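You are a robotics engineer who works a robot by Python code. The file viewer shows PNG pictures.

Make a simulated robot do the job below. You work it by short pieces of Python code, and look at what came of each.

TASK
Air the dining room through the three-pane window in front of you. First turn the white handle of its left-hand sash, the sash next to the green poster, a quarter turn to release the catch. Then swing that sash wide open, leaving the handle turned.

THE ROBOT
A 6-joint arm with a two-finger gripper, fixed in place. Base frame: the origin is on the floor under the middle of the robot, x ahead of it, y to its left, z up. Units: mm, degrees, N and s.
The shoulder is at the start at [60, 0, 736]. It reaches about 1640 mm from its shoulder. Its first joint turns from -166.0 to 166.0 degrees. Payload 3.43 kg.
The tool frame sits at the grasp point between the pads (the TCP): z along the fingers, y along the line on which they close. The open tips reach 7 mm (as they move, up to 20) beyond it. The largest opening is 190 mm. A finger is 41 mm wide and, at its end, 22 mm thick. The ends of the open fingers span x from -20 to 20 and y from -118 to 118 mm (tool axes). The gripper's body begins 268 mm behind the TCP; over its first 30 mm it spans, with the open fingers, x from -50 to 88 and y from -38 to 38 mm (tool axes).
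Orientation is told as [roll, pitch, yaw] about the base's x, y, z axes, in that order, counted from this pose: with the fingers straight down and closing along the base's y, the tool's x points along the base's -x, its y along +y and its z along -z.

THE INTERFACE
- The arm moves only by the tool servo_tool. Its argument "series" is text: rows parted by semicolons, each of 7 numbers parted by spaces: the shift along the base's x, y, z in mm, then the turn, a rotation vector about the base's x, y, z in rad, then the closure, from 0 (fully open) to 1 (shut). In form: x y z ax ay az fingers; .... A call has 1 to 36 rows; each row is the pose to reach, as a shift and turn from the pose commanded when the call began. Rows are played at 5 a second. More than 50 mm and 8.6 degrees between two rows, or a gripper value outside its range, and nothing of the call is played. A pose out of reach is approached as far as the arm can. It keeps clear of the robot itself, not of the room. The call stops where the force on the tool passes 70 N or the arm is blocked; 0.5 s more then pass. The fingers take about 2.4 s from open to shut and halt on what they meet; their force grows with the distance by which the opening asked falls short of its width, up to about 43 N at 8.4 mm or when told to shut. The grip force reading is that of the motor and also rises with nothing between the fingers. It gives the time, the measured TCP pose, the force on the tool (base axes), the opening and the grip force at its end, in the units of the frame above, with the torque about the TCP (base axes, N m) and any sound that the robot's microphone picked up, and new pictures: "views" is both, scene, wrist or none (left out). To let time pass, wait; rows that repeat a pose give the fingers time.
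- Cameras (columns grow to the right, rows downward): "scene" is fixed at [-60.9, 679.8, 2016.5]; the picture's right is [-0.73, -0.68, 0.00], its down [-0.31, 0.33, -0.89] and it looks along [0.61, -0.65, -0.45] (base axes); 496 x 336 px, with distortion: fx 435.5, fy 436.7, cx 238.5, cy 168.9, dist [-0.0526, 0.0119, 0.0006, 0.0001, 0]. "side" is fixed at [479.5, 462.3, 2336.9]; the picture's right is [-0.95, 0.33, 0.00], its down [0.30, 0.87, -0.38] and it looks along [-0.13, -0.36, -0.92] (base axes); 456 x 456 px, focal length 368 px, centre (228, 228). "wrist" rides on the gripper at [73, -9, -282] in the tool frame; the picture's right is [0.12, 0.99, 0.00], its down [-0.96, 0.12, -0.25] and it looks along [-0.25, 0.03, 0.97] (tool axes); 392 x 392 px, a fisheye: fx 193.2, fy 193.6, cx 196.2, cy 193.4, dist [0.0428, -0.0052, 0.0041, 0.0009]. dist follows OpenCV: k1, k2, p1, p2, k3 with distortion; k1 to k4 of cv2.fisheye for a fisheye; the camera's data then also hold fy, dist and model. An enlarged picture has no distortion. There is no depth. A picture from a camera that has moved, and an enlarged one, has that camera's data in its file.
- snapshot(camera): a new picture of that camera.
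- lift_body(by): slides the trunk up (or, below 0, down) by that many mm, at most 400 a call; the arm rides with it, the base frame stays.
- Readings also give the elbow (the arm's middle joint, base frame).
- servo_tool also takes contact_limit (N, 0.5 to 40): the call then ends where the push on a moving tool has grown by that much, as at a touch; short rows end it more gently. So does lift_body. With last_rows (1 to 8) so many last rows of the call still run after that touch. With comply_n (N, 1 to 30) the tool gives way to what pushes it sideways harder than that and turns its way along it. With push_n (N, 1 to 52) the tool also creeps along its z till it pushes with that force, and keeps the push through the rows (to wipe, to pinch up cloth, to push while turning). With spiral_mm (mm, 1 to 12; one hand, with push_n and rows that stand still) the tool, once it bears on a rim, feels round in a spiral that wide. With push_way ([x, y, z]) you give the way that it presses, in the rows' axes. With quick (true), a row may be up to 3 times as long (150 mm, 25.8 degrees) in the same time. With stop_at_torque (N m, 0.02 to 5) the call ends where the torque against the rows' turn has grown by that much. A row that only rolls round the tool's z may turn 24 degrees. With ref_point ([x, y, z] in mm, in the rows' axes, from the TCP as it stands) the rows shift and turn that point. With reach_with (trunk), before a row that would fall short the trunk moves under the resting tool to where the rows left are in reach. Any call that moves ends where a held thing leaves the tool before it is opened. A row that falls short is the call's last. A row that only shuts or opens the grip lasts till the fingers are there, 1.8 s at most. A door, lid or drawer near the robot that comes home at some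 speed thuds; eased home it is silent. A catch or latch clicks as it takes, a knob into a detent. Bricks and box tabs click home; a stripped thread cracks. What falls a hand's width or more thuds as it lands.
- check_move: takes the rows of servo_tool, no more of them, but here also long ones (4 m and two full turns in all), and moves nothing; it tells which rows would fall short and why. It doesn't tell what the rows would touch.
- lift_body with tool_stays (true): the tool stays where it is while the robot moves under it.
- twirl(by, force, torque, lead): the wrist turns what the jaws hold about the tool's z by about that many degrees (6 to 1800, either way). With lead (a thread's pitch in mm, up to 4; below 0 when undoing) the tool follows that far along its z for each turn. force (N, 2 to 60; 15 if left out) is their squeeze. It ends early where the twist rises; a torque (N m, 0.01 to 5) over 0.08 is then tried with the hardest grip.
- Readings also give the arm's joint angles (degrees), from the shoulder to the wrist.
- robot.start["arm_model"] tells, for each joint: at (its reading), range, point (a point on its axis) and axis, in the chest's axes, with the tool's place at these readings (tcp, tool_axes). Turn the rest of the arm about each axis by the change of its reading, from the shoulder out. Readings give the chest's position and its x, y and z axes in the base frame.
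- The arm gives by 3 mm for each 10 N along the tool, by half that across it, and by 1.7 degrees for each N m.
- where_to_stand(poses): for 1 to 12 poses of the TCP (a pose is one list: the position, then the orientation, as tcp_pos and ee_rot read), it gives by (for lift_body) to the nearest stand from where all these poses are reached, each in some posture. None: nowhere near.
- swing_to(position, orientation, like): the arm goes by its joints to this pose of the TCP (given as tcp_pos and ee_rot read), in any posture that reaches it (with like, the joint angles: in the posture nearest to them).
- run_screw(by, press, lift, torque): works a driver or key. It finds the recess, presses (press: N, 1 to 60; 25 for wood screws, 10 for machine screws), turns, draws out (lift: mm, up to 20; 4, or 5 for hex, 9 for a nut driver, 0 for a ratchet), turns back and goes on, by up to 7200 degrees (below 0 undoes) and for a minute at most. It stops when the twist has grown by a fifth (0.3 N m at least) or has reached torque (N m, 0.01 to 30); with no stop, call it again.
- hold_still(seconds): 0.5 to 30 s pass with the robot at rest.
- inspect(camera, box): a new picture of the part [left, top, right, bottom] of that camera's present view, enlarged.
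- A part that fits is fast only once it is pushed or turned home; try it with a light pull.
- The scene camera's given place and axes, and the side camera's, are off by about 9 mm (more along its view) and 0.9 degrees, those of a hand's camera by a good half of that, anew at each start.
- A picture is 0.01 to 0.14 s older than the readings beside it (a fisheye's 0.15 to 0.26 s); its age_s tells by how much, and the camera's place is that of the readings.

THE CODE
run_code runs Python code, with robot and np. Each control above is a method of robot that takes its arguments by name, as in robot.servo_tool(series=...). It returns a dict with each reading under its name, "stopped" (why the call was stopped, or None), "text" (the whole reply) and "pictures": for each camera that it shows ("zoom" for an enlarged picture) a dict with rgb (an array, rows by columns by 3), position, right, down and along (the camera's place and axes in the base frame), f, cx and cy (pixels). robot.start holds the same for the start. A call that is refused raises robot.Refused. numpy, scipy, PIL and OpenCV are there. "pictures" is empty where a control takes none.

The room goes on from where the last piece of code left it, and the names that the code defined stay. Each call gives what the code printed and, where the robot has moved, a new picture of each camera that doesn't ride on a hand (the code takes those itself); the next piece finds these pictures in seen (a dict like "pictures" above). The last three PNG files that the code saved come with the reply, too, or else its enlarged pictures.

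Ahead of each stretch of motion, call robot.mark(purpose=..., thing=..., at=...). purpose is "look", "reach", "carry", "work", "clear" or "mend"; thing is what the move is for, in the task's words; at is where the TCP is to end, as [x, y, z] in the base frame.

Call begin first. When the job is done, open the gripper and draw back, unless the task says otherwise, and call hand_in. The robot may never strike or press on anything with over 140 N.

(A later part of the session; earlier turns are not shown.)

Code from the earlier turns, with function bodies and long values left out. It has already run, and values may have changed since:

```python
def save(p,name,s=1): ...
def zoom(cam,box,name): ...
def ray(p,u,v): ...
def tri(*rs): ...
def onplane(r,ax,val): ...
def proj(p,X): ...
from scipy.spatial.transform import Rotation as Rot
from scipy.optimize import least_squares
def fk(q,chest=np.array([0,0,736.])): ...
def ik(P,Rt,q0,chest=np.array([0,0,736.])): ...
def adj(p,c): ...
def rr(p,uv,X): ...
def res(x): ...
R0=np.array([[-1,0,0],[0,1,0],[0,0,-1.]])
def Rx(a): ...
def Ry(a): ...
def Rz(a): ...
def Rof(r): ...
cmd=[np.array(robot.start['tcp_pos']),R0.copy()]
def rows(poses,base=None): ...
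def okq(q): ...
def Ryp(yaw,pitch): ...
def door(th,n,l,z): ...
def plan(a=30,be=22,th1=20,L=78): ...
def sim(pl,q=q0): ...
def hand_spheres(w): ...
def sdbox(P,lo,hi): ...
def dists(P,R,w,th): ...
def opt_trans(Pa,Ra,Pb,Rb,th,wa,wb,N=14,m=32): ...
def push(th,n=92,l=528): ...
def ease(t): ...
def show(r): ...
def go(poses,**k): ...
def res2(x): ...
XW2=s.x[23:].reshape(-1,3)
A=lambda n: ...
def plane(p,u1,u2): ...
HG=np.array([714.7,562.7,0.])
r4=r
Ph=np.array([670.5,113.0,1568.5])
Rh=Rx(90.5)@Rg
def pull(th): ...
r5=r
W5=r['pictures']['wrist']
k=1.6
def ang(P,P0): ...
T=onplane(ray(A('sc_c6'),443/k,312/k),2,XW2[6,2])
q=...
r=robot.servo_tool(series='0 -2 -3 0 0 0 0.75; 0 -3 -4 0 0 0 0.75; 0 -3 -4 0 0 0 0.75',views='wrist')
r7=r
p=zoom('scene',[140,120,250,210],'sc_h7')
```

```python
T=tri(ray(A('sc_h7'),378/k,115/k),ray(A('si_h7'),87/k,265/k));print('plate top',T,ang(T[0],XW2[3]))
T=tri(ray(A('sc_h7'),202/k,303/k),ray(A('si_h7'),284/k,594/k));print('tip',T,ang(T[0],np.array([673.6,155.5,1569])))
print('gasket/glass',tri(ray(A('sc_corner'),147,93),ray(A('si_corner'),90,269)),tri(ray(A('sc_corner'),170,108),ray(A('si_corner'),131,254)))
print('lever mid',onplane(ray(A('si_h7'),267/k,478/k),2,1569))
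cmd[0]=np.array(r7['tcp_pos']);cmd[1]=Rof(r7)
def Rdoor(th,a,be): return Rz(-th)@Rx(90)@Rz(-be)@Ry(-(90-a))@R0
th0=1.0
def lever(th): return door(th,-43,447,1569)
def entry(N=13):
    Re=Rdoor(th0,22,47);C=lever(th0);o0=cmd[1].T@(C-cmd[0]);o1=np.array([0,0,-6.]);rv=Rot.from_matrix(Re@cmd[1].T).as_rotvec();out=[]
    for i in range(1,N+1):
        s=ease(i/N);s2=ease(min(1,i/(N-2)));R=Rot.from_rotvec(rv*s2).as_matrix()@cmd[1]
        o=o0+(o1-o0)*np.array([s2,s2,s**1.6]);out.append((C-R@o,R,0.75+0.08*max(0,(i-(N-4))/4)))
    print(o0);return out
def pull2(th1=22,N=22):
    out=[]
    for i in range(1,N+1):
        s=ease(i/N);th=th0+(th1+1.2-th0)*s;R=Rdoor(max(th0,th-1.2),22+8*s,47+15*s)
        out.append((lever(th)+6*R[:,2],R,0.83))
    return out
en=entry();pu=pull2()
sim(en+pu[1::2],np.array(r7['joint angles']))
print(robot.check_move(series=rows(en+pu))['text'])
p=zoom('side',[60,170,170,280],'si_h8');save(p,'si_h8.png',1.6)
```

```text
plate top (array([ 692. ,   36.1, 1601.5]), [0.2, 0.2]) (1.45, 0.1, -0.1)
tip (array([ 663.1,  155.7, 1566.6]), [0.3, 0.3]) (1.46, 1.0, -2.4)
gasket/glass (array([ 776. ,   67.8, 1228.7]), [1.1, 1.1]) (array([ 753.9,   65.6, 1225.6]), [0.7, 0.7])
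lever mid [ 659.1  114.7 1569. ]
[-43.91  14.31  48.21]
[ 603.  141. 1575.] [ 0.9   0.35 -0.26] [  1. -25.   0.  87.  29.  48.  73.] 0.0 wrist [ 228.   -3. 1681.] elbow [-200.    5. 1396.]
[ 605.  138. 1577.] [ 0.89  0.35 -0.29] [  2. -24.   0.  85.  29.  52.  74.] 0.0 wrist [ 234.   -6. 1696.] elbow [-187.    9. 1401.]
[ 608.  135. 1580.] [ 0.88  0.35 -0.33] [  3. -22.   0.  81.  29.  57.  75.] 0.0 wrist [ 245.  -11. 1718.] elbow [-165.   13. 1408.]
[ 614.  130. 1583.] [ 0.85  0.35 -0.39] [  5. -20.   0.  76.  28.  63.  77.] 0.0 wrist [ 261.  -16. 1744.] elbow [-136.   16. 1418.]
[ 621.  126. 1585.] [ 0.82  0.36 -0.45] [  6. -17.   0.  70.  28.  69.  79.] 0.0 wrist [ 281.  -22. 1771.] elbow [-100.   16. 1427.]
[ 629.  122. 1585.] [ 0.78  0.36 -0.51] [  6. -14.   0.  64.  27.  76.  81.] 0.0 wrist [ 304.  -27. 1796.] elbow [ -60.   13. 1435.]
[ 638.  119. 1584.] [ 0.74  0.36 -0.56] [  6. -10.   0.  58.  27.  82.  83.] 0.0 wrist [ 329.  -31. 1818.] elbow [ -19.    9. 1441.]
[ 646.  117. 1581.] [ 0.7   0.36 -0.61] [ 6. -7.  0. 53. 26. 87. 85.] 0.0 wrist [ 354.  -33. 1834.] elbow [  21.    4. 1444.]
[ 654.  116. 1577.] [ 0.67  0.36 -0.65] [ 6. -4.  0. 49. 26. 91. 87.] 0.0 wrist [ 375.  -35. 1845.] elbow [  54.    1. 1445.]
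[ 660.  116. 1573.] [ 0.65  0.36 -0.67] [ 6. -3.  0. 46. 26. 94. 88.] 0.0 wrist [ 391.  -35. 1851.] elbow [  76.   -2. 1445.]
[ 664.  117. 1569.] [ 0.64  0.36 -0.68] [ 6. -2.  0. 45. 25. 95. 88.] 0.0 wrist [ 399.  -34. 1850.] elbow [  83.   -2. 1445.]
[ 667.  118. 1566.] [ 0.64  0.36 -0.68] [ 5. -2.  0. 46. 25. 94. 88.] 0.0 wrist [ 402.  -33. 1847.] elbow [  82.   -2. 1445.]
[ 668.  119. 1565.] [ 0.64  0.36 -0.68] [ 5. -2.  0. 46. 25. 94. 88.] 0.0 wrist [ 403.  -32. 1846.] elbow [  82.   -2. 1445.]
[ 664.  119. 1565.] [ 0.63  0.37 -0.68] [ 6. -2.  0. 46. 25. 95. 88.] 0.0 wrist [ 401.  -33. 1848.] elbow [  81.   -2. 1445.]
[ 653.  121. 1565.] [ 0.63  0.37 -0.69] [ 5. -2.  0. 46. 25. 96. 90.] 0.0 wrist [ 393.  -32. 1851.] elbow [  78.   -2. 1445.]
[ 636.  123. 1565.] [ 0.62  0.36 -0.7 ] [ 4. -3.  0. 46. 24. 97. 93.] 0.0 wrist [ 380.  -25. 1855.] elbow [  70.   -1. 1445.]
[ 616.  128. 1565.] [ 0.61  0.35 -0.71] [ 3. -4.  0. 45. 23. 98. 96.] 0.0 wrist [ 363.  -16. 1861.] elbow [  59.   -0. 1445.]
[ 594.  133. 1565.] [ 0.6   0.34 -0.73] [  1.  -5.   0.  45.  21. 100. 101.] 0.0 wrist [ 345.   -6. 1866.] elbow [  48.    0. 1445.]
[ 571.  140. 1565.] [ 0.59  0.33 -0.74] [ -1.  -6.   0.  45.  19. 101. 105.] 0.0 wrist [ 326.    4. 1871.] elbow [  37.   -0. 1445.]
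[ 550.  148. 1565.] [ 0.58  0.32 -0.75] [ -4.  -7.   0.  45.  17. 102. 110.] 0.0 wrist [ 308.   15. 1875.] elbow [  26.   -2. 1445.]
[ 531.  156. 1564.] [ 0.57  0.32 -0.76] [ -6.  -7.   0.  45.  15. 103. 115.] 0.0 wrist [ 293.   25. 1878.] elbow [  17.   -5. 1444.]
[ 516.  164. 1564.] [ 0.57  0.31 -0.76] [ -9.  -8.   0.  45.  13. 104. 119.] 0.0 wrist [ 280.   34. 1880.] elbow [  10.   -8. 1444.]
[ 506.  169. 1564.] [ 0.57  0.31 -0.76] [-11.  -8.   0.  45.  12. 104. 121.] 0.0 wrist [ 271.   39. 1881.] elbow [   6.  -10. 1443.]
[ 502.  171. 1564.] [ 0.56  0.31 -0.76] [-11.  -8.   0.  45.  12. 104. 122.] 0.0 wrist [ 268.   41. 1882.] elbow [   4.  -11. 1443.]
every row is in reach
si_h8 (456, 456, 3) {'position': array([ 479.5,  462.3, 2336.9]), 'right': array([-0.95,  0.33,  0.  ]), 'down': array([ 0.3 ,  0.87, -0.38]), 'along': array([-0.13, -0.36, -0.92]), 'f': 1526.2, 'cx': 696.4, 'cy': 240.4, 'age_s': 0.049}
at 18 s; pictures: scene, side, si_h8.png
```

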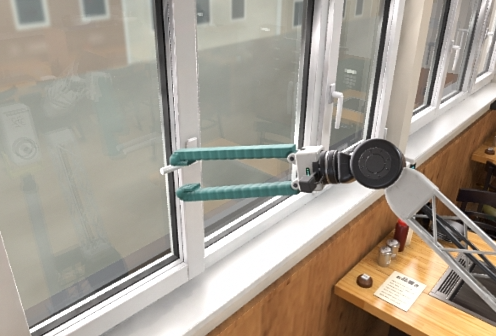

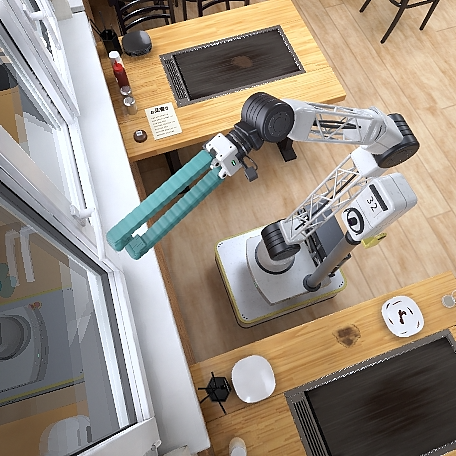

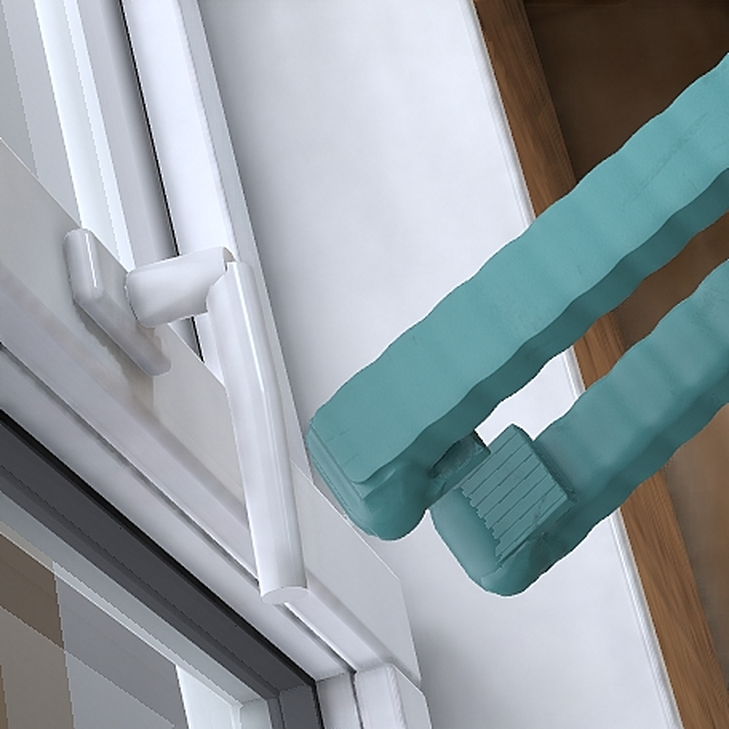

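```python
th0=1.45
def lever(th): return door(th,-44,445,1567.5)
en=entry()
robot.mark(purpose='mend',thing='white handle of the left-hand sash',at=en[-1][0].tolist())
r=go(en,views='wrist');r8=r
p=zoom('wrist',[140,150,260,285],'wr_h8');save(p,'wr_h8.png',2)
p=zoom('side',[50,170,160,280],'si_h8');save(p,'si_h8.png',1.6)
p=zoom('scene',[130,110,240,200],'sc_h8');save(p,'sc_h8.png',1.6)
```

```text
[-40.44  11.48  45.38]
stopped None
time: 21.0
tcp_pos: [663.4, 119.2, 1564.5]
ee_rot: [45.6, 15.8, -76.0]
wrist_force: [-0.1, -0.6, 0.0]
wrist_torque: [0.0, 0.0, 0.02]
gripper_width: 32.2
grasp_force: 0.1
joint angles: [4.9, -2.8, 0.0, 47.1, 24.4, 93.1, 88.6]
elbow: [71.8, 0.7, 1441.8]
joints allow a turn about the tool's z of: [80.0, -260.0]
trunk travel left (down, up): [-109.0, 131.0]
chest position: [-1.1, 0.2, 735.1]
chest axes: [[1.0, 0.0, 0.0], [0.0, 1.0, 0.0], [0.0, 0.0, 1.0]]
stops so far: 1, the hardest at 131 N
err [ 0.1  -1.91  1.07] [ 0.   -0.43 -0.07]
wr_h8 (392, 392, 3) {'position': array([ 459. ,   86. , 1767.1]), 'right': array([0.69, 0.09, 0.71]), 'down': array([ 0.15, -0.99, -0.01]), 'along': array([ 0.7 ,  0.12, -0.7 ]), 'f': 516.0, 'cx': 183.8, 'cy': 121.1, 'age_s': 0.189}
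si_h8 (456, 456, 3) {'position': array([ 479.5,  462.3, 2336.9]), 'right': array([-0.95,  0.33,  0.  ]), 'down': array([ 0.3 ,  0.87, -0.38]), 'along': array([-0.13, -0.36, -0.92]), 'f': 1526.2, 'cx': 737.9, 'cy': 240.4, 'age_s': 0.036}
sc_h8 (331, 496, 3) {'position': array([ -60.9,  679.8, 2016.5]), 'right': array([-0.73, -0.68,  0.  ]), 'down': array([-0.31,  0.33, -0.89]), 'along': array([ 0.61, -0.65, -0.45]), 'f': 1599.3, 'cx': 445.2, 'cy': 216.5, 'age_s': 0.049}
at 21 s; pictures: scene, side, wr_h8.png, si_h8.png, sc_h8.png
```

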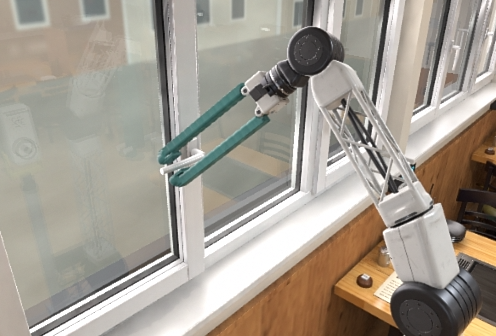

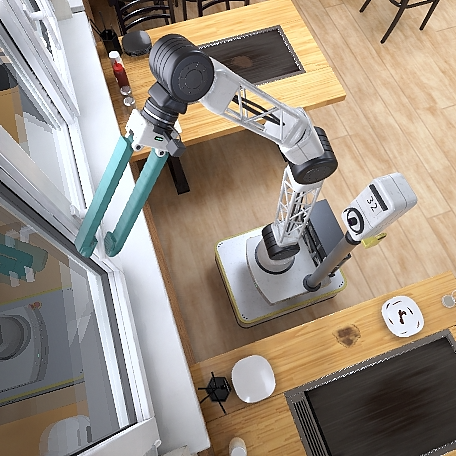

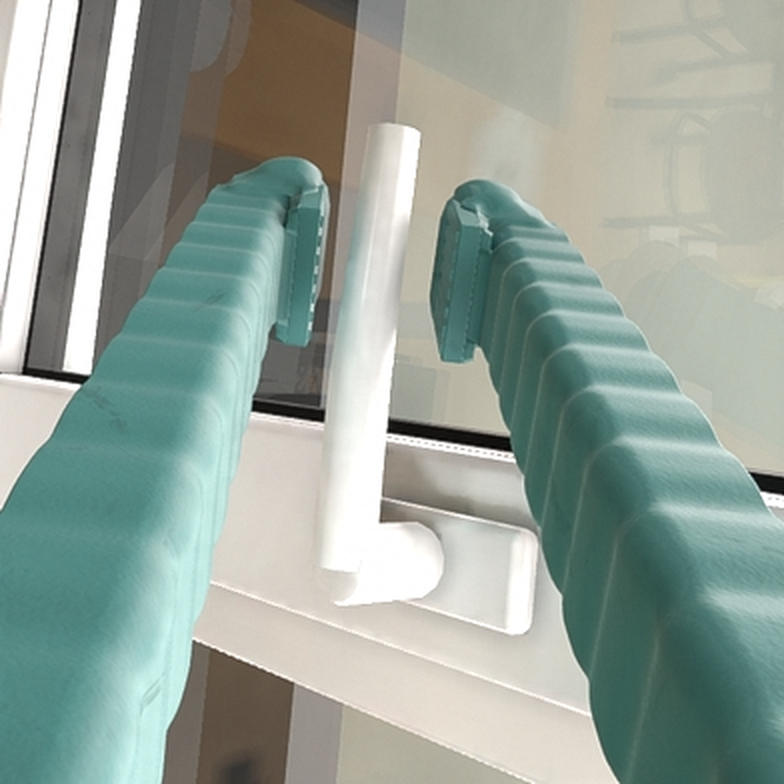

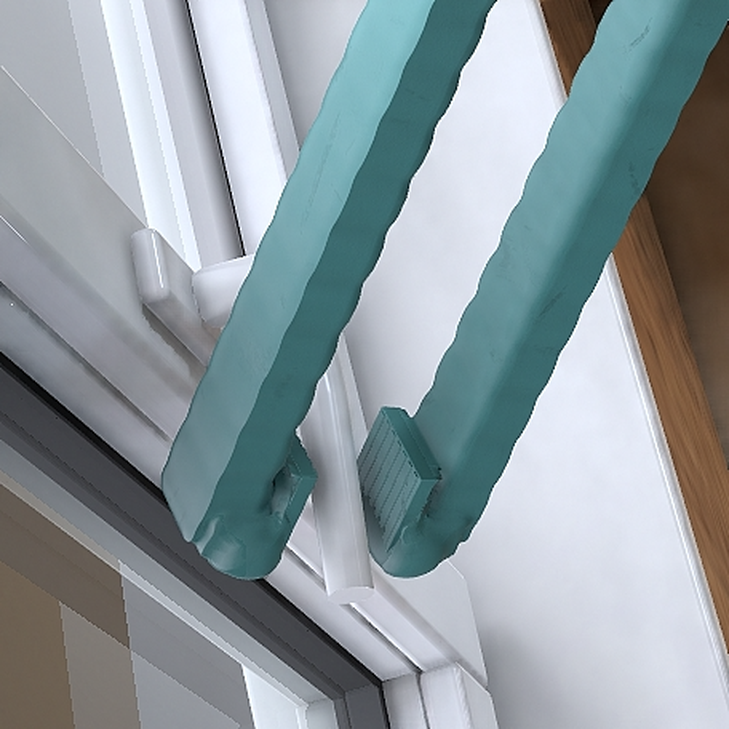

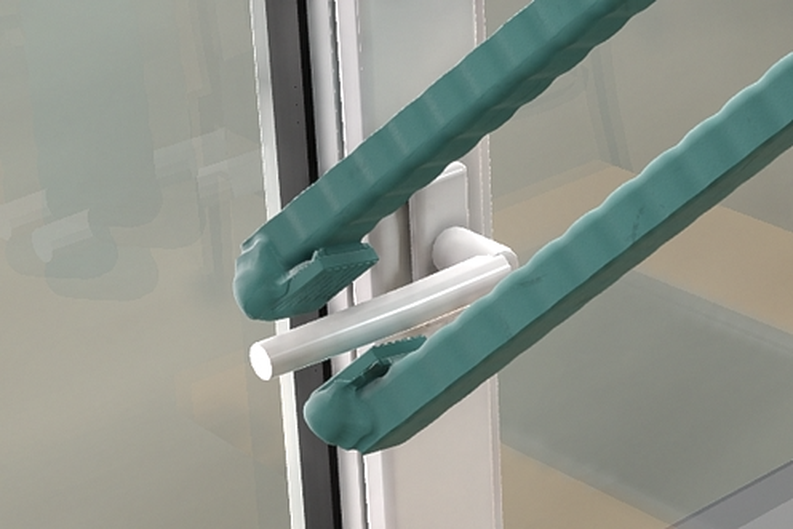

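```python
def pull2(th1=23,N=18):
    out=[]
    for i in range(1,N+1):
        s=i/N;th=th0+(th1+1.2-th0)*s;R=Rdoor(max(th0,th-1.2),22+8*s,47+15*s)
        out.append((lever(th)+(6+3*min(1,i/1))*R[:,2],R,0.83))
    return out
pu=pull2()
t=robot.check_move(series=rows(pu))['text'];print(t)
if 'every row' in t:
    robot.mark(purpose='work',thing='left-hand sash',at=pu[-1][0].tolist())
    r=go(pu,contact_limit=20,views='wrist');r9=r
    save(r['pictures']['wrist'],'w9.png',2)
    p=zoom('side',[90,150,290,350],'si_h9');save(p,'si_h9.png',1.8)
    p=zoom('scene',[140,120,330,336],'sc_h9');save(p,'sc_h9.png',1.8)
```

```text
every row is in reach
stopped None
time: 28.6
tcp_pos: [499.1, 176.7, 1562.6]
ee_rot: [32.2, 26.0, -97.6]
wrist_force: [0.9, -0.6, 0.1]
wrist_torque: [-0.03, -0.02, 0.0]
gripper_width: 32.2
grasp_force: 0.1
joint angles: [-14.9, -9.2, 0.0, 46.4, 8.2, 102.8, 124.9]
elbow: [-4.2, -18.9, 1441.3]
joints allow a turn about the tool's z of: [40.0, -290.0]
trunk travel left (down, up): [-109.0, 131.0]
chest position: [-1.1, 0.2, 735.1]
chest axes: [[1.0, 0.0, 0.0], [0.0, 1.0, -0.0001], [0.0, 0.0001, 1.0]]
stops so far: 1, the hardest at 131 N
err [ 1.82 -0.86  1.98] [-0.27 -0.55 -0.05]
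si_h9 (456, 456, 3) {'position': array([ 479.5,  462.3, 2336.9]), 'right': array([-0.95,  0.33,  0.  ]), 'down': array([ 0.3 ,  0.87, -0.38]), 'along': array([-0.13, -0.36, -0.92]), 'f': 839.4, 'cx': 314.6, 'cy': 177.8, 'age_s': 0.042}
sc_h9 (331, 496, 3) {'position': array([ -60.9,  679.8, 2016.5]), 'right': array([-0.73, -0.68,  0.  ]), 'down': array([-0.31,  0.33, -0.89]), 'along': array([ 0.61, -0.65, -0.45]), 'f': 662.9, 'cx': 253.3, 'cy': 74.5, 'age_s': 0.055}
at 29 s; pictures: scene, side, w9.png, si_h9.png, sc_h9.png
```

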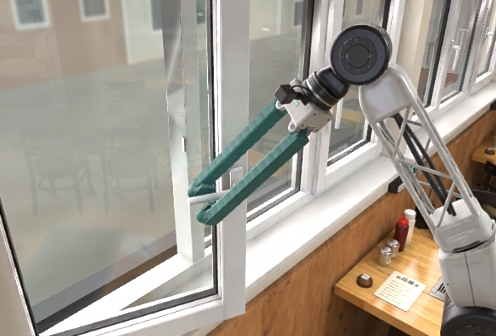

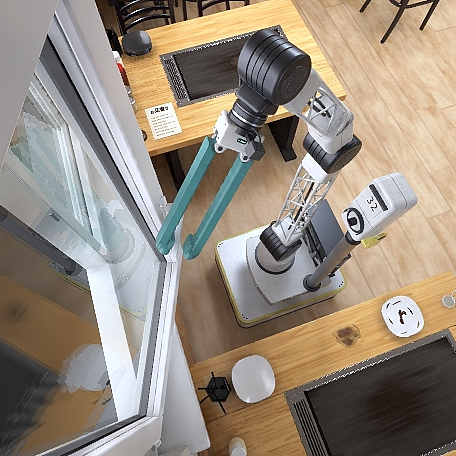

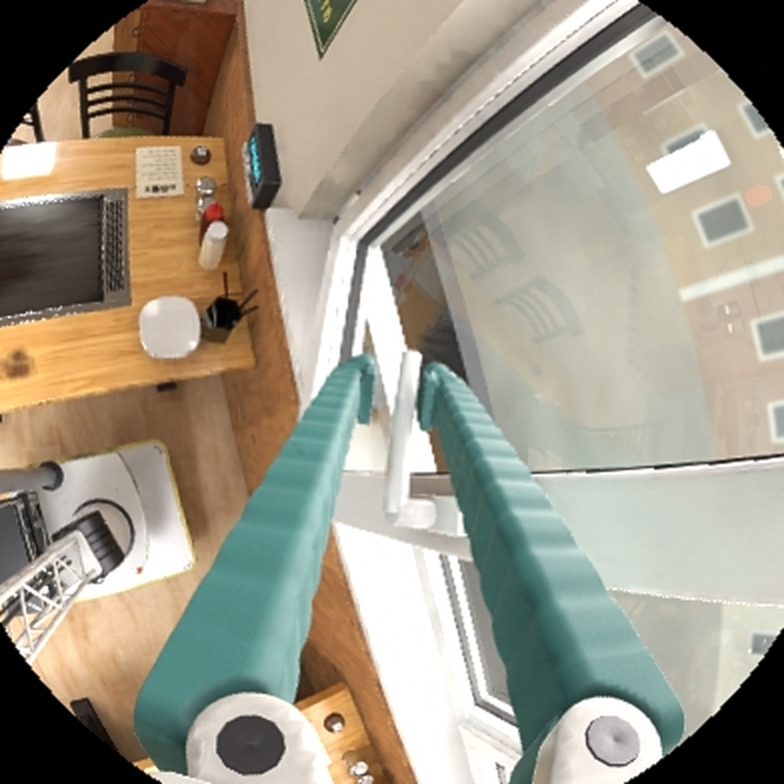

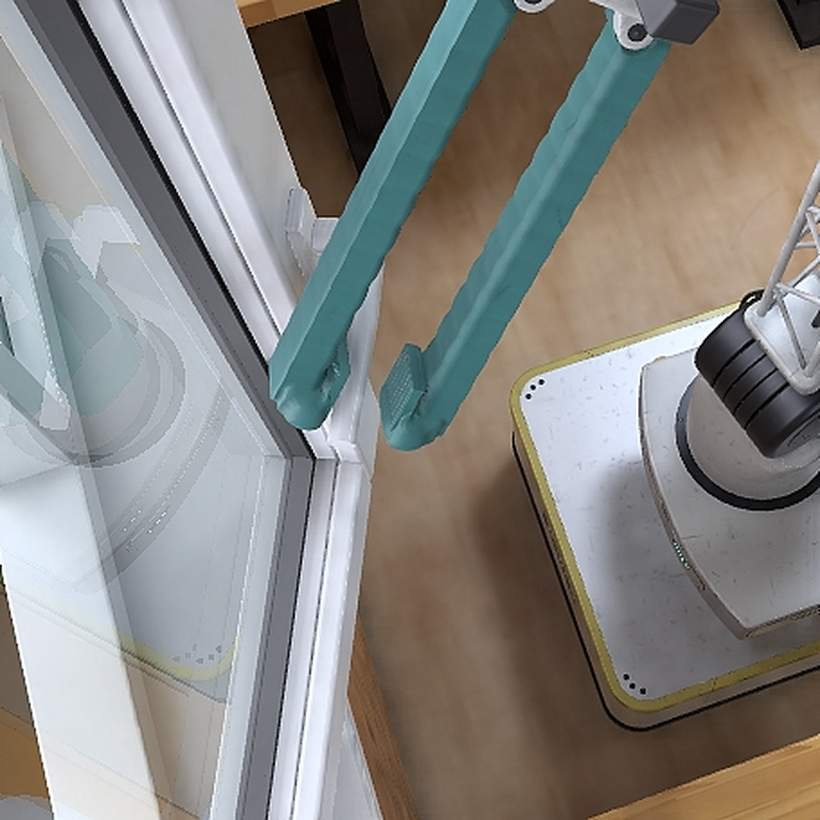

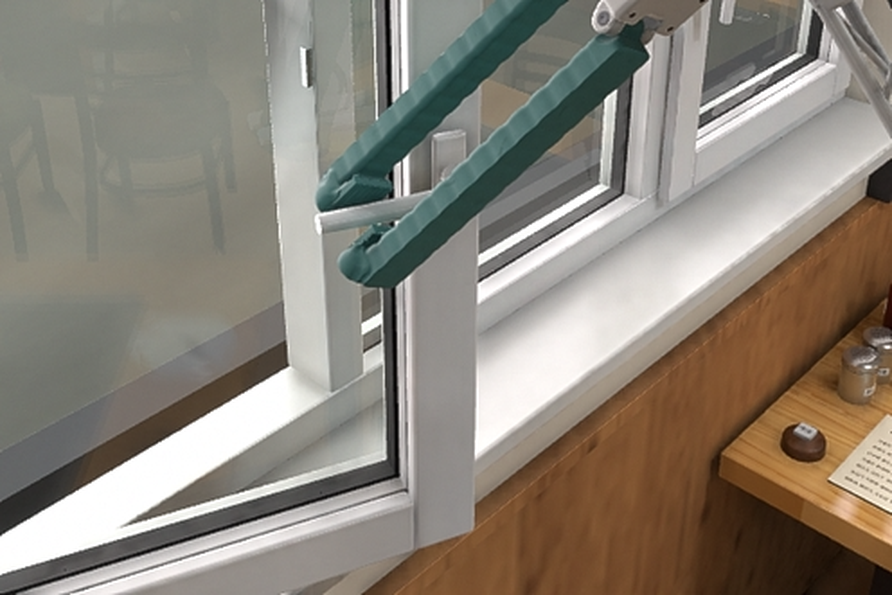

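```python
k=1.8
T=onplane(ray(A('sc_h9'),473/k,531/k),2,XW2[5,2]);print('corner',T,ang(T,XW2[5]))
T=onplane(ray(A('sc_h9'),449/k,137/k),2,XW2[3,2]);print('plate',T,ang(T,XW2[3]))
for z in (1170,1180,1190):
    print('mullion',onplane(ray(A('sc_h9'),290/k,367/k),2,z),onplane(ray(A('sc_h9'),332/k,390/k),2,z))
print('outer lip',tri(ray(A('sc_corner'),137,85),ray(A('si_corner'),66,278)))
p=zoom('scene',[160,230,260,330],'sc_c9');save(p,'sc_c9.png',1.8)
p=zoom('side',[0,0,160,160],'si_t9');save(p,'si_t9.png',1.8)
p=zoom('wrist',[150,170,290,310],'wr_h9');save(p,'wr_h9.png',2)
```

```text
corner [ 496.4   50.6 1164.9] (23.37, -1.7, 0.0)
plate [ 496.2   84.5 1601.6] (23.54, -1.2, 0.0)
mullion [ 815.8    9.8 1170. ] [ 749.7    4.7 1170. ]
mullion [ 805.3   17.8 1180. ] [ 740.    12.8 1180. ]
mullion [ 794.8   25.9 1190. ] [ 730.3   20.9 1190. ]
outer lip (array([ 788.9,   67.6, 1228.5]), [0.2, 0.2])
sc_c9 (331, 496, 3) {'position': array([ -60.9,  679.8, 2016.5]), 'right': array([-0.73, -0.68,  0.  ]), 'down': array([-0.31,  0.33, -0.89]), 'along': array([ 0.61, -0.65, -0.45]), 'f': 1426.2, 'cx': 341.9, 'cy': -199.7, 'age_s': 0.055}
si_t9 (456, 456, 3) {'position': array([ 479.5,  462.3, 2336.9]), 'right': array([-0.95,  0.33,  0.  ]), 'down': array([ 0.3 ,  0.87, -0.38]), 'along': array([-0.13, -0.36, -0.92]), 'f': 1049.2, 'cx': 649.8, 'cy': 649.8, 'age_s': 0.042}
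wr_h9 (392, 392, 3) {'position': array([ 338.4,  160.7, 1803.6]), 'right': array([ 0.82, -0.23,  0.53]), 'down': array([-0.16, -0.97, -0.18]), 'along': array([ 0.55,  0.06, -0.83]), 'f': 453.2, 'cx': 123.7, 'cy': 59.1, 'age_s': 0.194}
at 29 s; pictures: sc_c9.png, si_t9.png, wr_h9.png
```

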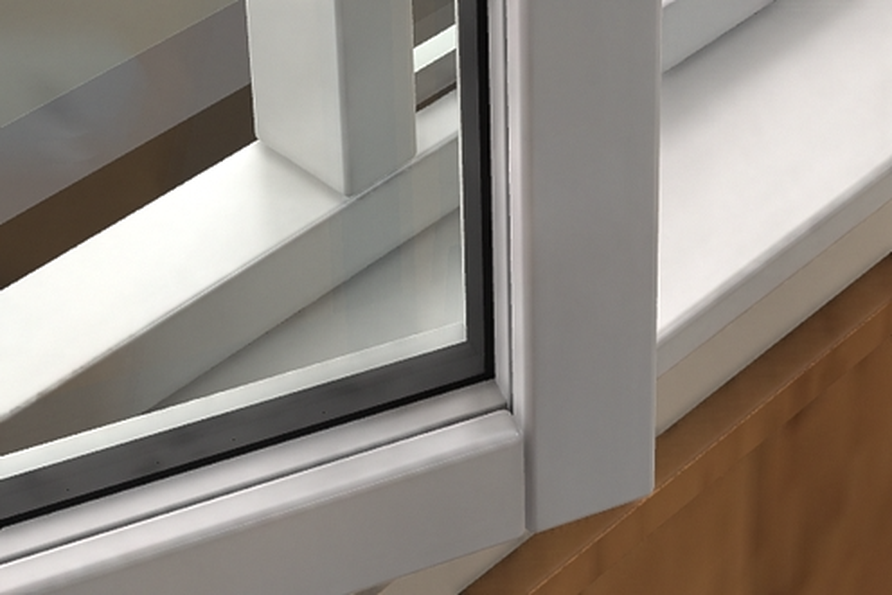

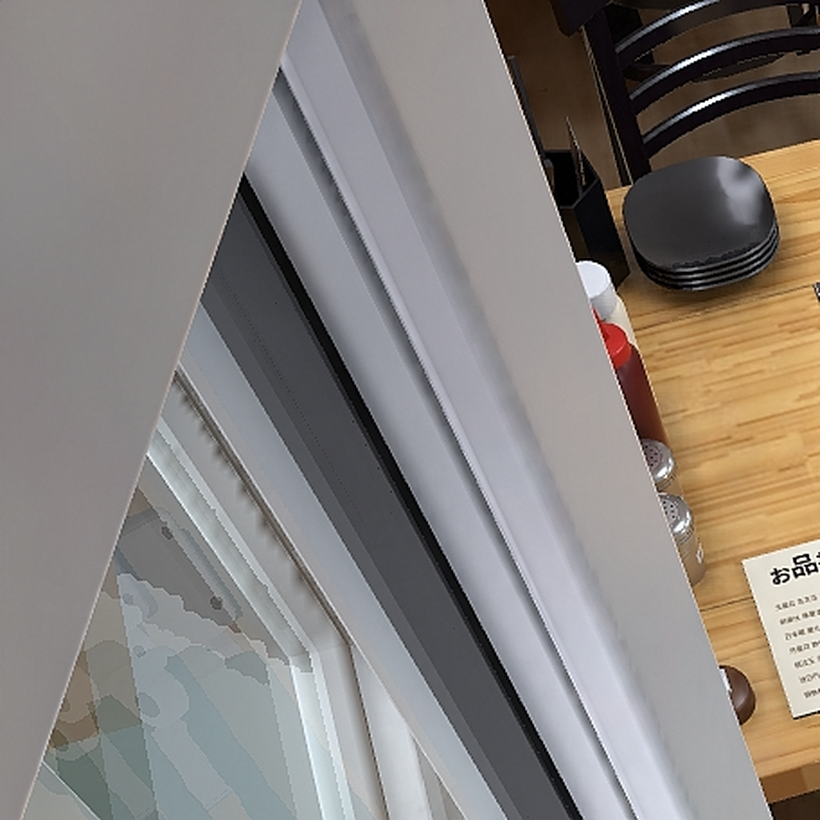

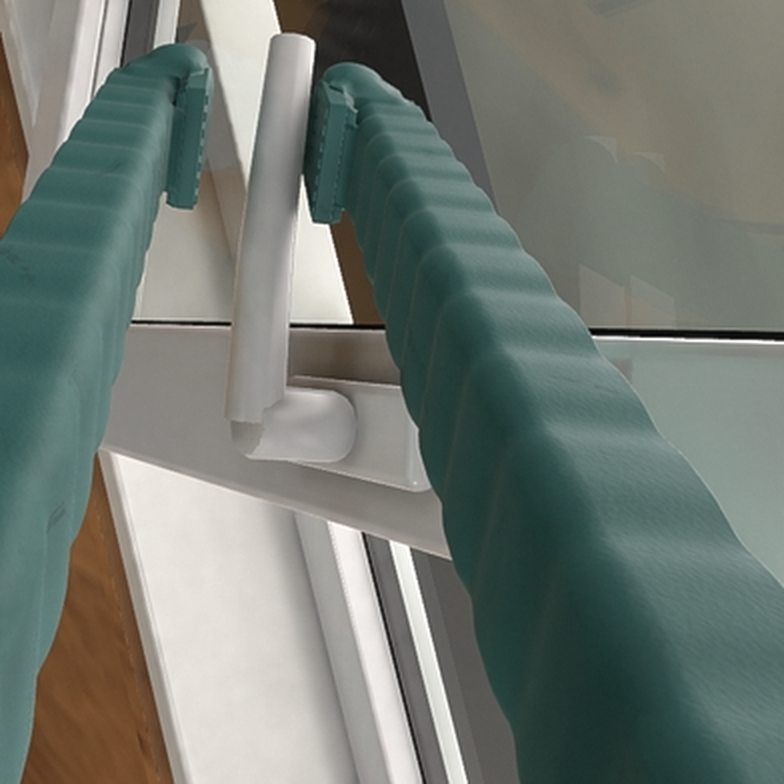

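```python
thc=23.45;TH=75
o,d=ray(A('si_t9'),283/1.8,57/1.8);nn=Rz(-thc)@[1,0,0];print('top rail lower edge',o+d*((HG-o)@nn+2)/(d@nn))
def dists(P,R,w,th):
    hp,hr=hand_spheres(w);W=hp@R.T+P;D=(W-HG)@Rz(-th)
    return (sdbox(D,[0,-559,1164],[TH,0,2300])-hr, np.minimum(sdbox(D,[-54,-538,1558],[-34,-403,1578]),sdbox(D,[-48,-543,1535],[0,-513,1603]))-hr, np.minimum(715-W[:,0],sdbox(W,[560,-2000,0],[900,2000,1150]))-hr)
ZP=1310
def push(th,gap=0,l=521):
    s=(th-thc)/(86-thc);R=Ryp(60+32*s,-62)
    hp,hr=hand_spheres(32);D=(hp@R.T)@Rz(-th)
    tip=np.arange(4);wts=np.exp(-(D[tip,0]-D[tip,0].min())/8);wts/=wts.sum()
    lt=l+wts@D[tip,1]
    lo,hi=75,200
    for _ in range(20):
        n=(lo+hi)/2
        if dists(door(th,n,lt,ZP),R,32,th)[0].min()>gap:hi=n
        else:lo=n
    return door(th,n,lt,ZP),R,0.83
P1,R1=cmd[0].copy(),cmd[1].copy()
Pr=P1-46*R1[:,2]+5*R1[:,1]
Pb,Rb,_=push(thc,20)
tr=opt_trans(Pr,R1,Pb,Rb,thc,32,32,N=16,m=34)
pz=[push(t) for t in np.linspace(thc,86,10)]
sim(tr+pz,np.array(r9['joint angles']))
print([[round(d.min()) for d in dists(P,R,32,thc)] for P,R,_ in [(P1,R1,0)]+tr])
for t,(P,R,_) in zip(np.linspace(thc,86,10),pz):
    dd=dists(P,R,32,t)[0];i=dd.argmin();hp,hr=hand_spheres(32)
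    print(round(t),((P-HG)@Rz(-t)).round(),i,((R@hp[i]+P-HG)@Rz(-t)).round(),dd[60:].min().round())
print(robot.check_move(series=rows(tr+pz))['text'])
```

```text
top rail lower edge [ 527.21  125.46 2099.88]
[ 475.  162. 1598.] [ 0.57  0.3  -0.76] [-12.  -6.   0.  35.  11. 111. 125.] 0.0 wrist [ 239.   37. 1915.] elbow [  35.   -5. 1445.]
[ 438.  146. 1594.] [ 0.5   0.32 -0.8 ] [ -4.  -5.   0.  30.  19. 120. 119.] 0.0 wrist [ 230.   13. 1928.] elbow [  51.   -1. 1445.]
[ 407.  127. 1586.] [ 0.43  0.33 -0.84] [  3.  -3.   0.  26.  26. 128. 114.] 0.0 wrist [ 228.   -9. 1935.] elbow [  71.   -1. 1445.]
[ 388.  106. 1575.] [ 0.36  0.33 -0.87] [ 10.  -1.   0.  24.  33. 134. 108.] 0.0 wrist [ 238.  -32. 1937.] elbow [  89.   -5. 1445.]
[ 380.   82. 1559.] [ 0.29  0.33 -0.9 ] [ 15.  -0.   0.  24.  36. 138. 101.] 0.0 wrist [ 259.  -53. 1933.] elbow [ 103.  -11. 1444.]
[ 384.   58. 1542.] [ 0.23  0.31 -0.92] [ 17.   1.   0.  25.  35. 141.  93.] 0.0 wrist [ 288.  -72. 1924.] elbow [ 115.  -17. 1443.]
[ 398.   34. 1523.] [ 0.18  0.3  -0.94] [ 18.   2.   0.  27.  33. 142.  85.] 0.0 wrist [ 324.  -88. 1913.] elbow [ 127.  -22. 1442.]
[ 419.   12. 1503.] [ 0.14  0.27 -0.95] [ 19.   3.   0.  30.  29. 141.  76.] 0.0 wrist [ 361. -102. 1898.] elbow [ 139.  -27. 1440.]
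[ 445.   -9. 1483.] [ 0.11  0.26 -0.96] [ 19.   4.   0.  32.  25. 140.  68.] 0.0 wrist [ 399. -115. 1881.] elbow [ 151.  -31. 1439.]
[ 474.  -28. 1462.] [ 0.1   0.24 -0.97] [ 19.   5.   0.  35.  22. 137.  60.] 0.0 wrist [ 434. -127. 1863.] elbow [ 160.  -34. 1437.]
[ 504.  -42. 1440.] [ 0.09  0.23 -0.97] [ 19.   5.   0.  38.  20. 134.  53.] 0.0 wrist [ 465. -138. 1842.] elbow [ 165.  -36. 1437.]
[ 534.  -50. 1419.] [ 0.1   0.23 -0.97] [ 19.   5.   0.  42.  19. 130.  47.] 0.0 wrist [ 491. -147. 1820.] elbow [ 166.  -36. 1436.]
[ 562.  -50. 1397.] [ 0.12  0.25 -0.96] [ 19.   5.   0.  46.  20. 125.  42.] 0.0 wrist [ 511. -153. 1796.] elbow [ 161.  -34. 1437.]
[ 586.  -40. 1375.] [ 0.15  0.28 -0.95] [ 19.   4.   0.  52.  21. 120.  37.] 0.0 wrist [ 523. -155. 1769.] elbow [ 148.  -30. 1439.]
[ 605.  -21. 1354.] [ 0.18  0.32 -0.93] [ 18.   2.   0.  58.  23. 114.  32.] 0.0 wrist [ 530. -152. 1740.] elbow [ 131.  -23. 1441.]
[ 618.    5. 1332.] [ 0.21  0.36 -0.91] [ 17.   0.   0.  64.  25. 108.  27.] 0.0 wrist [ 531. -144. 1709.] elbow [ 110.  -15. 1443.]
[ 624.   39. 1310.] [ 0.23  0.41 -0.88] [ 16.  -2.   0.  70.  28. 102.  23.] 0.0 wrist [ 527. -130. 1676.] elbow [  84.   -7. 1445.]
[ 605.   47. 1310.] [ 0.23  0.41 -0.88] [ 15.  -3.   0.  72.  28. 102.  23.] 0.0 wrist [ 508. -122. 1676.] elbow [  64.   -1. 1445.]
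[ 534.   57. 1310.] [ 0.21  0.42 -0.88] [ 17.  -8.   0.  77.  29. 105.  19.] 0.0 wrist [ 447. -117. 1676.] elbow [   8.   16. 1443.]
[ 473.   74. 1310.] [ 0.18  0.43 -0.88] [ 17. -12.   0.  80.  29. 107.  16.] 0.0 wrist [ 397. -106. 1676.] elbow [ -38.   31. 1438.]
[ 416.  102. 1310.] [ 0.16  0.44 -0.88] [ 16. -16.   0.  83.  30. 109.  15.] 0.0 wrist [ 352.  -82. 1676.] elbow [ -83.   40. 1430.]
[ 366.  140. 1310.] [ 0.13  0.45 -0.88] [ 11. -19.   0.  85.  30. 109.  16.] 0.0 wrist [ 313.  -48. 1676.] elbow [-126.   35. 1420.]
[ 321.  185. 1310.] [ 0.1   0.46 -0.88] [  1. -22.   0.  86.  29. 108.  22.] 0.0 wrist [ 280.   -6. 1676.] elbow [-160.    6. 1410.]
[ 282.  235. 1310.] [ 0.07  0.46 -0.88] [-12. -24.   0.  87.  27. 104.  31.] 0.0 wrist [ 253.   43. 1676.] elbow [-174.  -52. 1404.]
[ 249.  290. 1310.] [ 0.04  0.47 -0.88] [-29. -24.   0.  87.  23.  99.  42.] 0.0 wrist [ 232.   96. 1676.] elbow [-149. -117. 1404.]
[ 222.  350. 1310.] [ 0.01  0.47 -0.88] [-45. -22.   0.  86.  19.  95.  51.] 0.0 wrist [ 217.  155. 1676.] elbow [ -97. -155. 1410.]
[ 202.  412. 1310.] [-0.02  0.47 -0.88] [-56. -19.   0.  84.  16.  91.  57.] 0.0 wrist [ 209.  217. 1676.] elbow [ -44. -151. 1421.]
[[5, -5, 179], [19, 12, 201], [46, 7, 237], [67, 15, 268], [76, 23, 287], [74, 32, 293], [66, 34, 289], [54, 34, 275], [42, 48, 254], [34, 61, 228], [38, 73, 199], [38, 90, 170], [34, 107, 140], [33, 119, 113], [36, 108, 90], [40, 97, 72], [32, 85, 60], [20, 68, 56]]
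23 [ 105. -517. 1310.] 35 [  90. -564. 1455.] 41.0
30 [ 100. -528. 1310.] 3 [  88. -502. 1318.] 62.0
37 [ 104. -536. 1310.] 3 [  88. -513. 1318.] 77.0
44 [ 108. -538. 1310.] 3 [  88. -519. 1318.] 87.0
51 [ 111. -537. 1310.] 3 [  88. -521. 1318.] 95.0
58 [ 114. -534. 1310.] 3 [  88. -523. 1318.] 102.0
65 [ 115. -530. 1310.] 3 [  88. -524. 1318.] 109.0
72 [ 116. -527. 1310.] 3 [  88. -526. 1318.] 117.0
79 [ 116. -524. 1310.] 3 [  88. -528. 1318.] 124.0
86 [ 115. -521. 1310.] 3 [  88. -531. 1318.] 130.0
would fall short: row 2, 3, 4, 5, 6, 7, 8, 9, 10, 11, 12, 13, 14 (row 2: joint 5 at its end (1 is at the shoulder); short by 20.0 mm and 3.0 degrees; another posture of the arm reaches the last pose; with reach_with the robot looks for a place from which the rows are in reach)
at 29 s; pictures: scene, side
```

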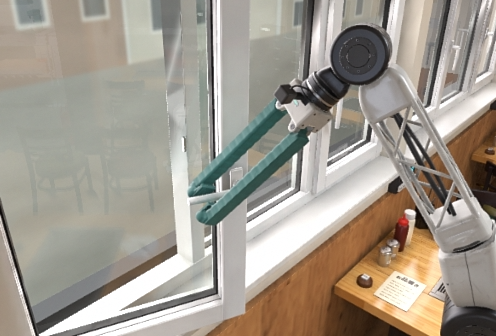

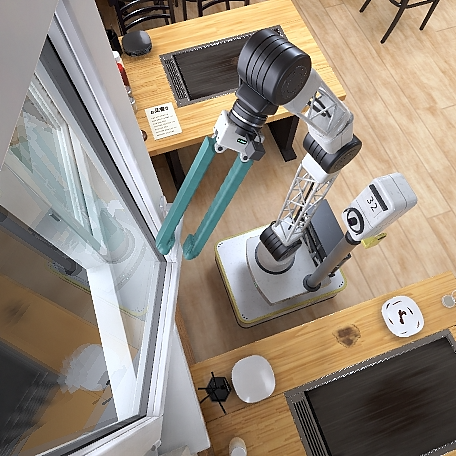

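```python
from scipy.interpolate import CubicSpline
def j5(W,z):
    v=W-np.array([59,0,735.]);r=np.hypot(v[0],v[1]);D=min(np.hypot(r,v[2]),1223.)
    el=np.arctan2(v[2],r)-np.arccos((D*D+514.7**2-709.2**2)/(2*D*514.7))-np.radians(22.14-16.85)
    f=np.r_[v[:2]/r*np.cos(el),np.sin(el)];return np.degrees(np.arccos(f@z))
def opt_trans(Pa,Ra,Pb,Rb,th,w,N=16,m=34):
    t=np.linspace(0,1,N+1);rv=Rot.from_matrix(Rb@Ra.T).as_rotvec()
    z=lambda s:Pa[2]+(Pb[2]-Pa[2])*s
    cs=CubicSpline([0,.15,.35,.6,.82,1],[Pa,door(th,-125,480,z(.1)),door(th,-110,560,z(.45)),door(th,-20,625,z(.8)),door(th,100,610,z(.95)),Pb])
    x0=np.c_[cs(t),np.outer(t,rv)*300]
    def f(x):
        X=np.vstack([x0[0],x.reshape(-1,6),x0[-1]]);r=[np.diff(X,axis=0).ravel()*.15,np.diff(X,2,axis=0).ravel()*.6]
        for i in range(1,N):
            P=X[i,:3];R=Rot.from_rotvec(X[i,3:]/300).as_matrix()@Ra
            d1,d2,d3=dists(P,R,w,th);W=P-415*R[:,2]
            r+=[np.maximum(0,m-d1)*1.5,np.maximum(0,min(m,12+5*i)-d2)*2.5,np.maximum(0,m-d3)*1.5,[max(0,-W[1]-.34*(W[0]-60))*2,max(0,190-W[0])*2,max(0,j5(W,R[:,2])-108)*8]]
        return np.concatenate(r)
    s=least_squares(f,x0[1:-1].ravel(),max_nfev=60)
    X=np.vstack([x0[0],s.x.reshape(-1,6),x0[-1]])
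    return [(x[:3],Rot.from_rotvec(x[3:]/300).as_matrix()@Ra,0.83) for x in X]
C=lever(thc);print('lever in tool',R1.T@(C-P1))
Rr=Rdoor(thc,29,55);Pr=C-Rr@np.array([0,0,42.])
Rm=Rdoor(thc,29.5,59);Pm=C-Rm@np.array([0,0,14.])
tr=opt_trans(Pr,Rr,Pb,Rb,thc,32)
way=[(P1,R1,.83),(Pm,Rm,.83)]+tr
X=np.array([np.r_[P,Rot.from_matrix(R@R1.T).as_rotvec()*300] for P,R,_ in way])
sl=np.r_[0,np.cumsum(np.linalg.norm(np.diff(X,axis=0),axis=1))];cs=CubicSpline(sl,X);print(sl[-1])
def trap(N,na):
    v=np.minimum(1,np.minimum(np.arange(1,N+1),np.arange(N,0,-1))/na);return np.cumsum(v)/v.sum()
trr=[(x[:3],Rot.from_rotvec(x[3:]/300).as_matrix()@R1,.83) for x in cs(trap(30,5)*sl[-1])]
sim(trr,np.array(r9['joint angles']))
print([[round(d.min()) for d in dists(P,R,32,thc)] for P,R,_ in trr])
print(robot.check_move(series=rows(trr))['text'])
```

```text
lever in tool [-1.94  5.14 -6.97]
807.4806443067769
[ 496.  175. 1564.] [ 0.58  0.3  -0.76] [-15.  -9.   0.  46.   8. 103. 125.] 0.0 wrist [ 257.   53. 1880.] elbow [  -4.  -17. 1442.]
[ 492.  171. 1572.] [ 0.59  0.28 -0.75] [-16.  -9.   0.  45.   6. 103. 125.] 0.0 wrist [ 246.   54. 1885.] elbow [  -6.  -19. 1442.]
[ 484.  165. 1586.] [ 0.62  0.26 -0.74] [-19. -10.   0.  45.   3. 103. 125.] 0.0 wrist [ 225.   56. 1891.] elbow [ -13.  -25. 1441.]
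[ 470.  162. 1598.] [ 0.65  0.25 -0.72] [-23. -11.   0.  44.  -2. 103. 126.] 0.0 wrist [ 199.   60. 1895.] elbow [ -22.  -35. 1440.]
[ 450.  163. 1590.] [ 0.64  0.25 -0.73] [-26. -12.   0.  45.  -3. 104. 126.] 0.0 wrist [ 186.   61. 1894.] elbow [ -29.  -43. 1438.]
[ 430.  167. 1567.] [ 0.58  0.26 -0.77] [-25. -13.   0.  47.  -1. 106. 124.] 0.0 wrist [ 188.   60. 1887.] elbow [ -38.  -46. 1437.]
[ 412.  166. 1545.] [ 0.54  0.26 -0.8 ] [-24. -14.   0.  49.   1. 107. 122.] 0.0 wrist [ 190.   57. 1878.] elbow [ -50.  -49. 1435.]
[ 399.  159. 1525.] [ 0.51  0.26 -0.82] [-22. -15.   0.  53.   3. 108. 118.] 0.0 wrist [ 190.   52. 1867.] elbow [ -66.  -51. 1432.]
[ 390.  149. 1504.] [ 0.48  0.25 -0.84] [-19. -16.   0.  56.   5. 108. 113.] 0.0 wrist [ 192.   44. 1854.] elbow [ -84.  -48. 1429.]
[ 385.  134. 1483.] [ 0.45  0.24 -0.86] [-14. -17.   0.  59.   8. 108. 107.] 0.0 wrist [ 197.   34. 1839.] elbow [-100.  -40. 1426.]
[ 385.  116. 1464.] [ 0.43  0.23 -0.87] [ -8. -18.   0.  62.  10. 108. 100.] 0.0 wrist [ 205.   21. 1825.] elbow [-113.  -25. 1423.]
[ 388.   97. 1446.] [ 0.42  0.22 -0.88] [ -3. -19.   0.  65.  12. 108.  92.] 0.0 wrist [ 215.    7. 1812.] elbow [-120.   -8. 1422.]
[ 395.   76. 1430.] [ 0.4   0.2  -0.89] [  3. -19.   0.  66.  13. 108.  85.] 0.0 wrist [ 227.   -8. 1801.] elbow [-120.    9. 1422.]
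[ 404.   54. 1416.] [ 0.39  0.19 -0.9 ] [  8. -18.   0.  68.  15. 108.  78.] 0.0 wrist [ 242.  -24. 1791.] elbow [-115.   23. 1423.]
[ 415.   33. 1404.] [ 0.37  0.18 -0.91] [ 12. -18.   0.  69.  15. 108.  71.] 0.0 wrist [ 260.  -41. 1782.] elbow [-104.   34. 1425.]
[ 429.   13. 1393.] [ 0.36  0.17 -0.92] [ 15. -16.   0.  70.  16. 108.  65.] 0.0 wrist [ 280.  -57. 1774.] elbow [ -89.   39. 1428.]
[ 445.   -6. 1383.] [ 0.34  0.16 -0.93] [ 17. -15.   0.  70.  15. 108.  60.] 0.0 wrist [ 302.  -73. 1767.] elbow [ -72.   40. 1432.]
[ 464.  -22. 1374.] [ 0.33  0.16 -0.93] [ 18. -13.   0.  70.  15. 107.  56.] 0.0 wrist [ 327.  -87. 1760.] elbow [ -52.   36. 1435.]
[ 485.  -34. 1365.] [ 0.31  0.16 -0.94] [ 19. -12.   0.  69.  15. 107.  52.] 0.0 wrist [ 355.  -99. 1754.] elbow [ -31.   31. 1439.]
[ 508.  -44. 1357.] [ 0.3   0.16 -0.94] [ 19. -10.   0.  69.  15. 107.  48.] 0.0 wrist [ 383. -110. 1747.] elbow [  -9.   23. 1442.]
[ 531.  -49. 1350.] [ 0.29  0.17 -0.94] [ 19.  -8.   0.  68.  15. 106.  44.] 0.0 wrist [ 411. -120. 1741.] elbow [  14.   16. 1444.]
[ 554.  -49. 1343.] [ 0.28  0.19 -0.94] [ 19.  -6.   0.  67.  16. 106.  41.] 0.0 wrist [ 438. -129. 1733.] elbow [  35.    9. 1445.]
[ 575.  -44. 1336.] [ 0.27  0.22 -0.94] [ 19.  -4.   0.  67.  18. 106.  37.] 0.0 wrist [ 463. -137. 1725.] elbow [  54.    2. 1445.]
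[ 593.  -35. 1330.] [ 0.26  0.26 -0.93] [ 19.  -3.   0.  67.  20. 105.  34.] 0.0 wrist [ 484. -142. 1716.] elbow [  69.   -3. 1445.]
[ 607.  -21. 1325.] [ 0.26  0.3  -0.92] [ 18.  -2.   0.  67.  22. 105.  31.] 0.0 wrist [ 501. -145. 1706.] elbow [  80.   -7. 1445.]
[ 617.   -4. 1319.] [ 0.25  0.34 -0.91] [ 18.  -2.   0.  68.  24. 104.  28.] 0.0 wrist [ 514. -144. 1696.] elbow [  86.   -8. 1445.]
[ 622.   12. 1315.] [ 0.24  0.37 -0.9 ] [ 17.  -1.   0.  69.  26. 104.  26.] 0.0 wrist [ 522. -140. 1688.] elbow [  88.   -9. 1445.]
[ 624.   25. 1313.] [ 0.24  0.39 -0.89] [ 16.  -2.   0.  69.  27. 103.  24.] 0.0 wrist [ 525. -136. 1682.] elbow [  87.   -8. 1445.]
[ 624.   34. 1311.] [ 0.24  0.4  -0.89] [ 16.  -2.   0.  70.  27. 103.  23.] 0.0 wrist [ 527. -132. 1678.] elbow [  85.   -7. 1445.]
[ 624.   39. 1310.] [ 0.23  0.41 -0.88] [ 16.  -2.   0.  70.  28. 102.  23.] 0.0 wrist [ 527. -130. 1676.] elbow [  84.   -7. 1445.]
[[5, -4, 180], [7, -1, 184], [13, 3, 193], [25, 15, 208], [44, 7, 228], [63, 9, 247], [78, 25, 264], [87, 40, 277], [91, 49, 285], [90, 55, 290], [83, 56, 290], [73, 58, 286], [59, 60, 279], [47, 63, 270], [39, 68, 258], [32, 77, 245], [32, 87, 228], [38, 94, 210], [40, 98, 188], [39, 94, 166], [34, 93, 143], [33, 91, 120], [35, 89, 100], [38, 89, 83], [38, 88, 70], [36, 85, 61], [31, 80, 56], [26, 75, 55], [22, 71, 56], [20, 68, 56]]
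every row is in reach
at 29 s; pictures: scene, side
```

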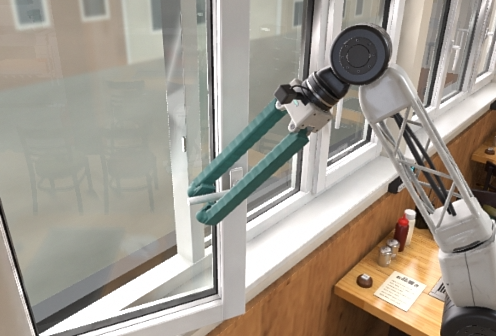

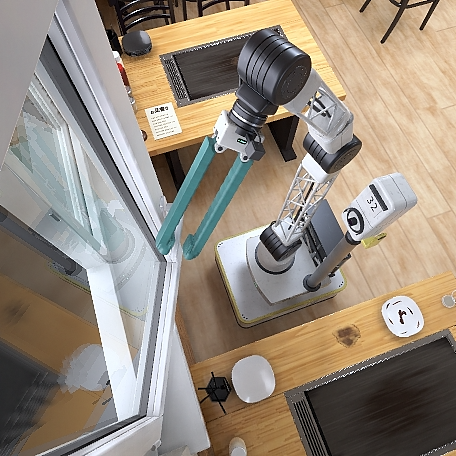

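```python
Rr=Rdoor(thc,29,55);Pr=C-Rr@np.array([0,-1,52.])
Rm=Rdoor(thc,29.5,59);Pm=C-Rm@np.array([0,0,12.])
_d=dists
def dists(P,R,w,th):
    a,b,c=_d(P,R,w,th);return a,b-8,c
tr=opt_trans(Pr,Rr,Pb,Rb,thc,32,N=20);dists=_d
way=[(P1,R1,.83),(Pm,Rm,.83)]+tr
X=np.array([np.r_[P,Rot.from_matrix(R@R1.T).as_rotvec()*300] for P,R,_ in way])
sl=np.r_[0,np.cumsum(np.linalg.norm(np.diff(X,axis=0),axis=1))];cs=CubicSpline(sl,X)
trr=[(x[:3],Rot.from_rotvec(x[3:]/300).as_matrix()@R1,.83) for x in cs(trap(35,7)*sl[-1])]
dd=np.array([[round(d.min()) for d in dists(P,R,32,thc)] for P,R,_ in trr]);print(dd.T)
print([round(j5(P-415*R[:,2],R[:,2])) for P,R,_ in trr])
t=robot.check_move(series=rows(trr))['text'];print(t)
if 'every row' in t and dd[5:,1].min()>=15 and dd[5:,0].min()>=19:
    robot.mark(purpose='reach',thing='left-hand sash',at=Pb.tolist())
    r=go(trr,views='wrist');r10=r
    save(r['pictures']['wrist'],'w10.png',2)
    p=zoom('scene',[140,120,330,336],'sc_h10');save(p,'sc_h10.png',1.8)
    p=zoom('side',[70,120,270,320],'si_h10');save(p,'si_h10.png',1.8)
```

```text
[[  5   6   8  14  24  38  56  71  85  93  95  94  90  84  75  65  52  42  37  33  32  37  39  38  34  33  35  37  38  36  32  28  25  22  20]
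 [ -4  -2   0   6  15  25  25  29  34  39  41  43  44  43  41  43  51  56  65  74  83  89  93  97 100  97  94  92  90  87  82  78  73  70  68]
 [179 181 186 196 209 222 235 248 260 269 276 281 283 284 282 279 273 265 255 242 226 207 186 164 142 119  99  83  70  62  58  56  56  56  56]]
[103, 103, 103, 103, 104, 106, 107, 108, 108, 108, 108, 108, 108, 108, 108, 108, 108, 108, 108, 108, 108, 108, 107, 107, 107, 107, 107, 107, 106, 105, 104, 104, 103, 103, 102]
every row is in reach
stopped None
time: 35.8
tcp_pos: [625.6, 37.5, 1310.8]
ee_rot: [28.2, -0.4, -29.8]
wrist_force: [-0.2, -0.4, -0.2]
wrist_torque: [0.02, 0.0, -0.02]
gripper_width: 32.2
grasp_force: 0.2
joint angles: [15.9, -1.8, 0.0, 70.2, 28.0, 102.4, 22.3]
elbow: [83.0, -6.5, 1443.1]
joints allow a turn about the tool's z of: [150.0, -190.0]
trunk travel left (down, up): [-109.0, 131.0]
chest position: [-1.1, 0.2, 735.1]
chest axes: [[1.0, 0.0, 0.0], [0.0, 1.0, 0.0], [0.0, 0.0, 1.0]]
stops so far: 1, the hardest at 131 N
err [ 1.4  -1.41  0.8 ] [-0.03 -0.45  0.2 ]
sc_h10 (331, 496, 3) {'position': array([ -60.9,  679.8, 2016.5]), 'right': array([-0.73, -0.68,  0.  ]), 'down': array([-0.31,  0.33, -0.89]), 'along': array([ 0.61, -0.65, -0.45]), 'f': 662.9, 'cx': 253.3, 'cy': 74.5, 'age_s': 0.032}
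si_h10 (456, 456, 3) {'position': array([ 479.5,  462.3, 2336.9]), 'right': array([-0.95,  0.33,  0.  ]), 'down': array([ 0.3 ,  0.87, -0.38]), 'along': array([-0.13, -0.36, -0.92]), 'f': 839.4, 'cx': 360.2, 'cy': 246.2, 'age_s': 0.053}
at 36 s; pictures: scene, side, w10.png, sc_h10.png, si_h10.png
```

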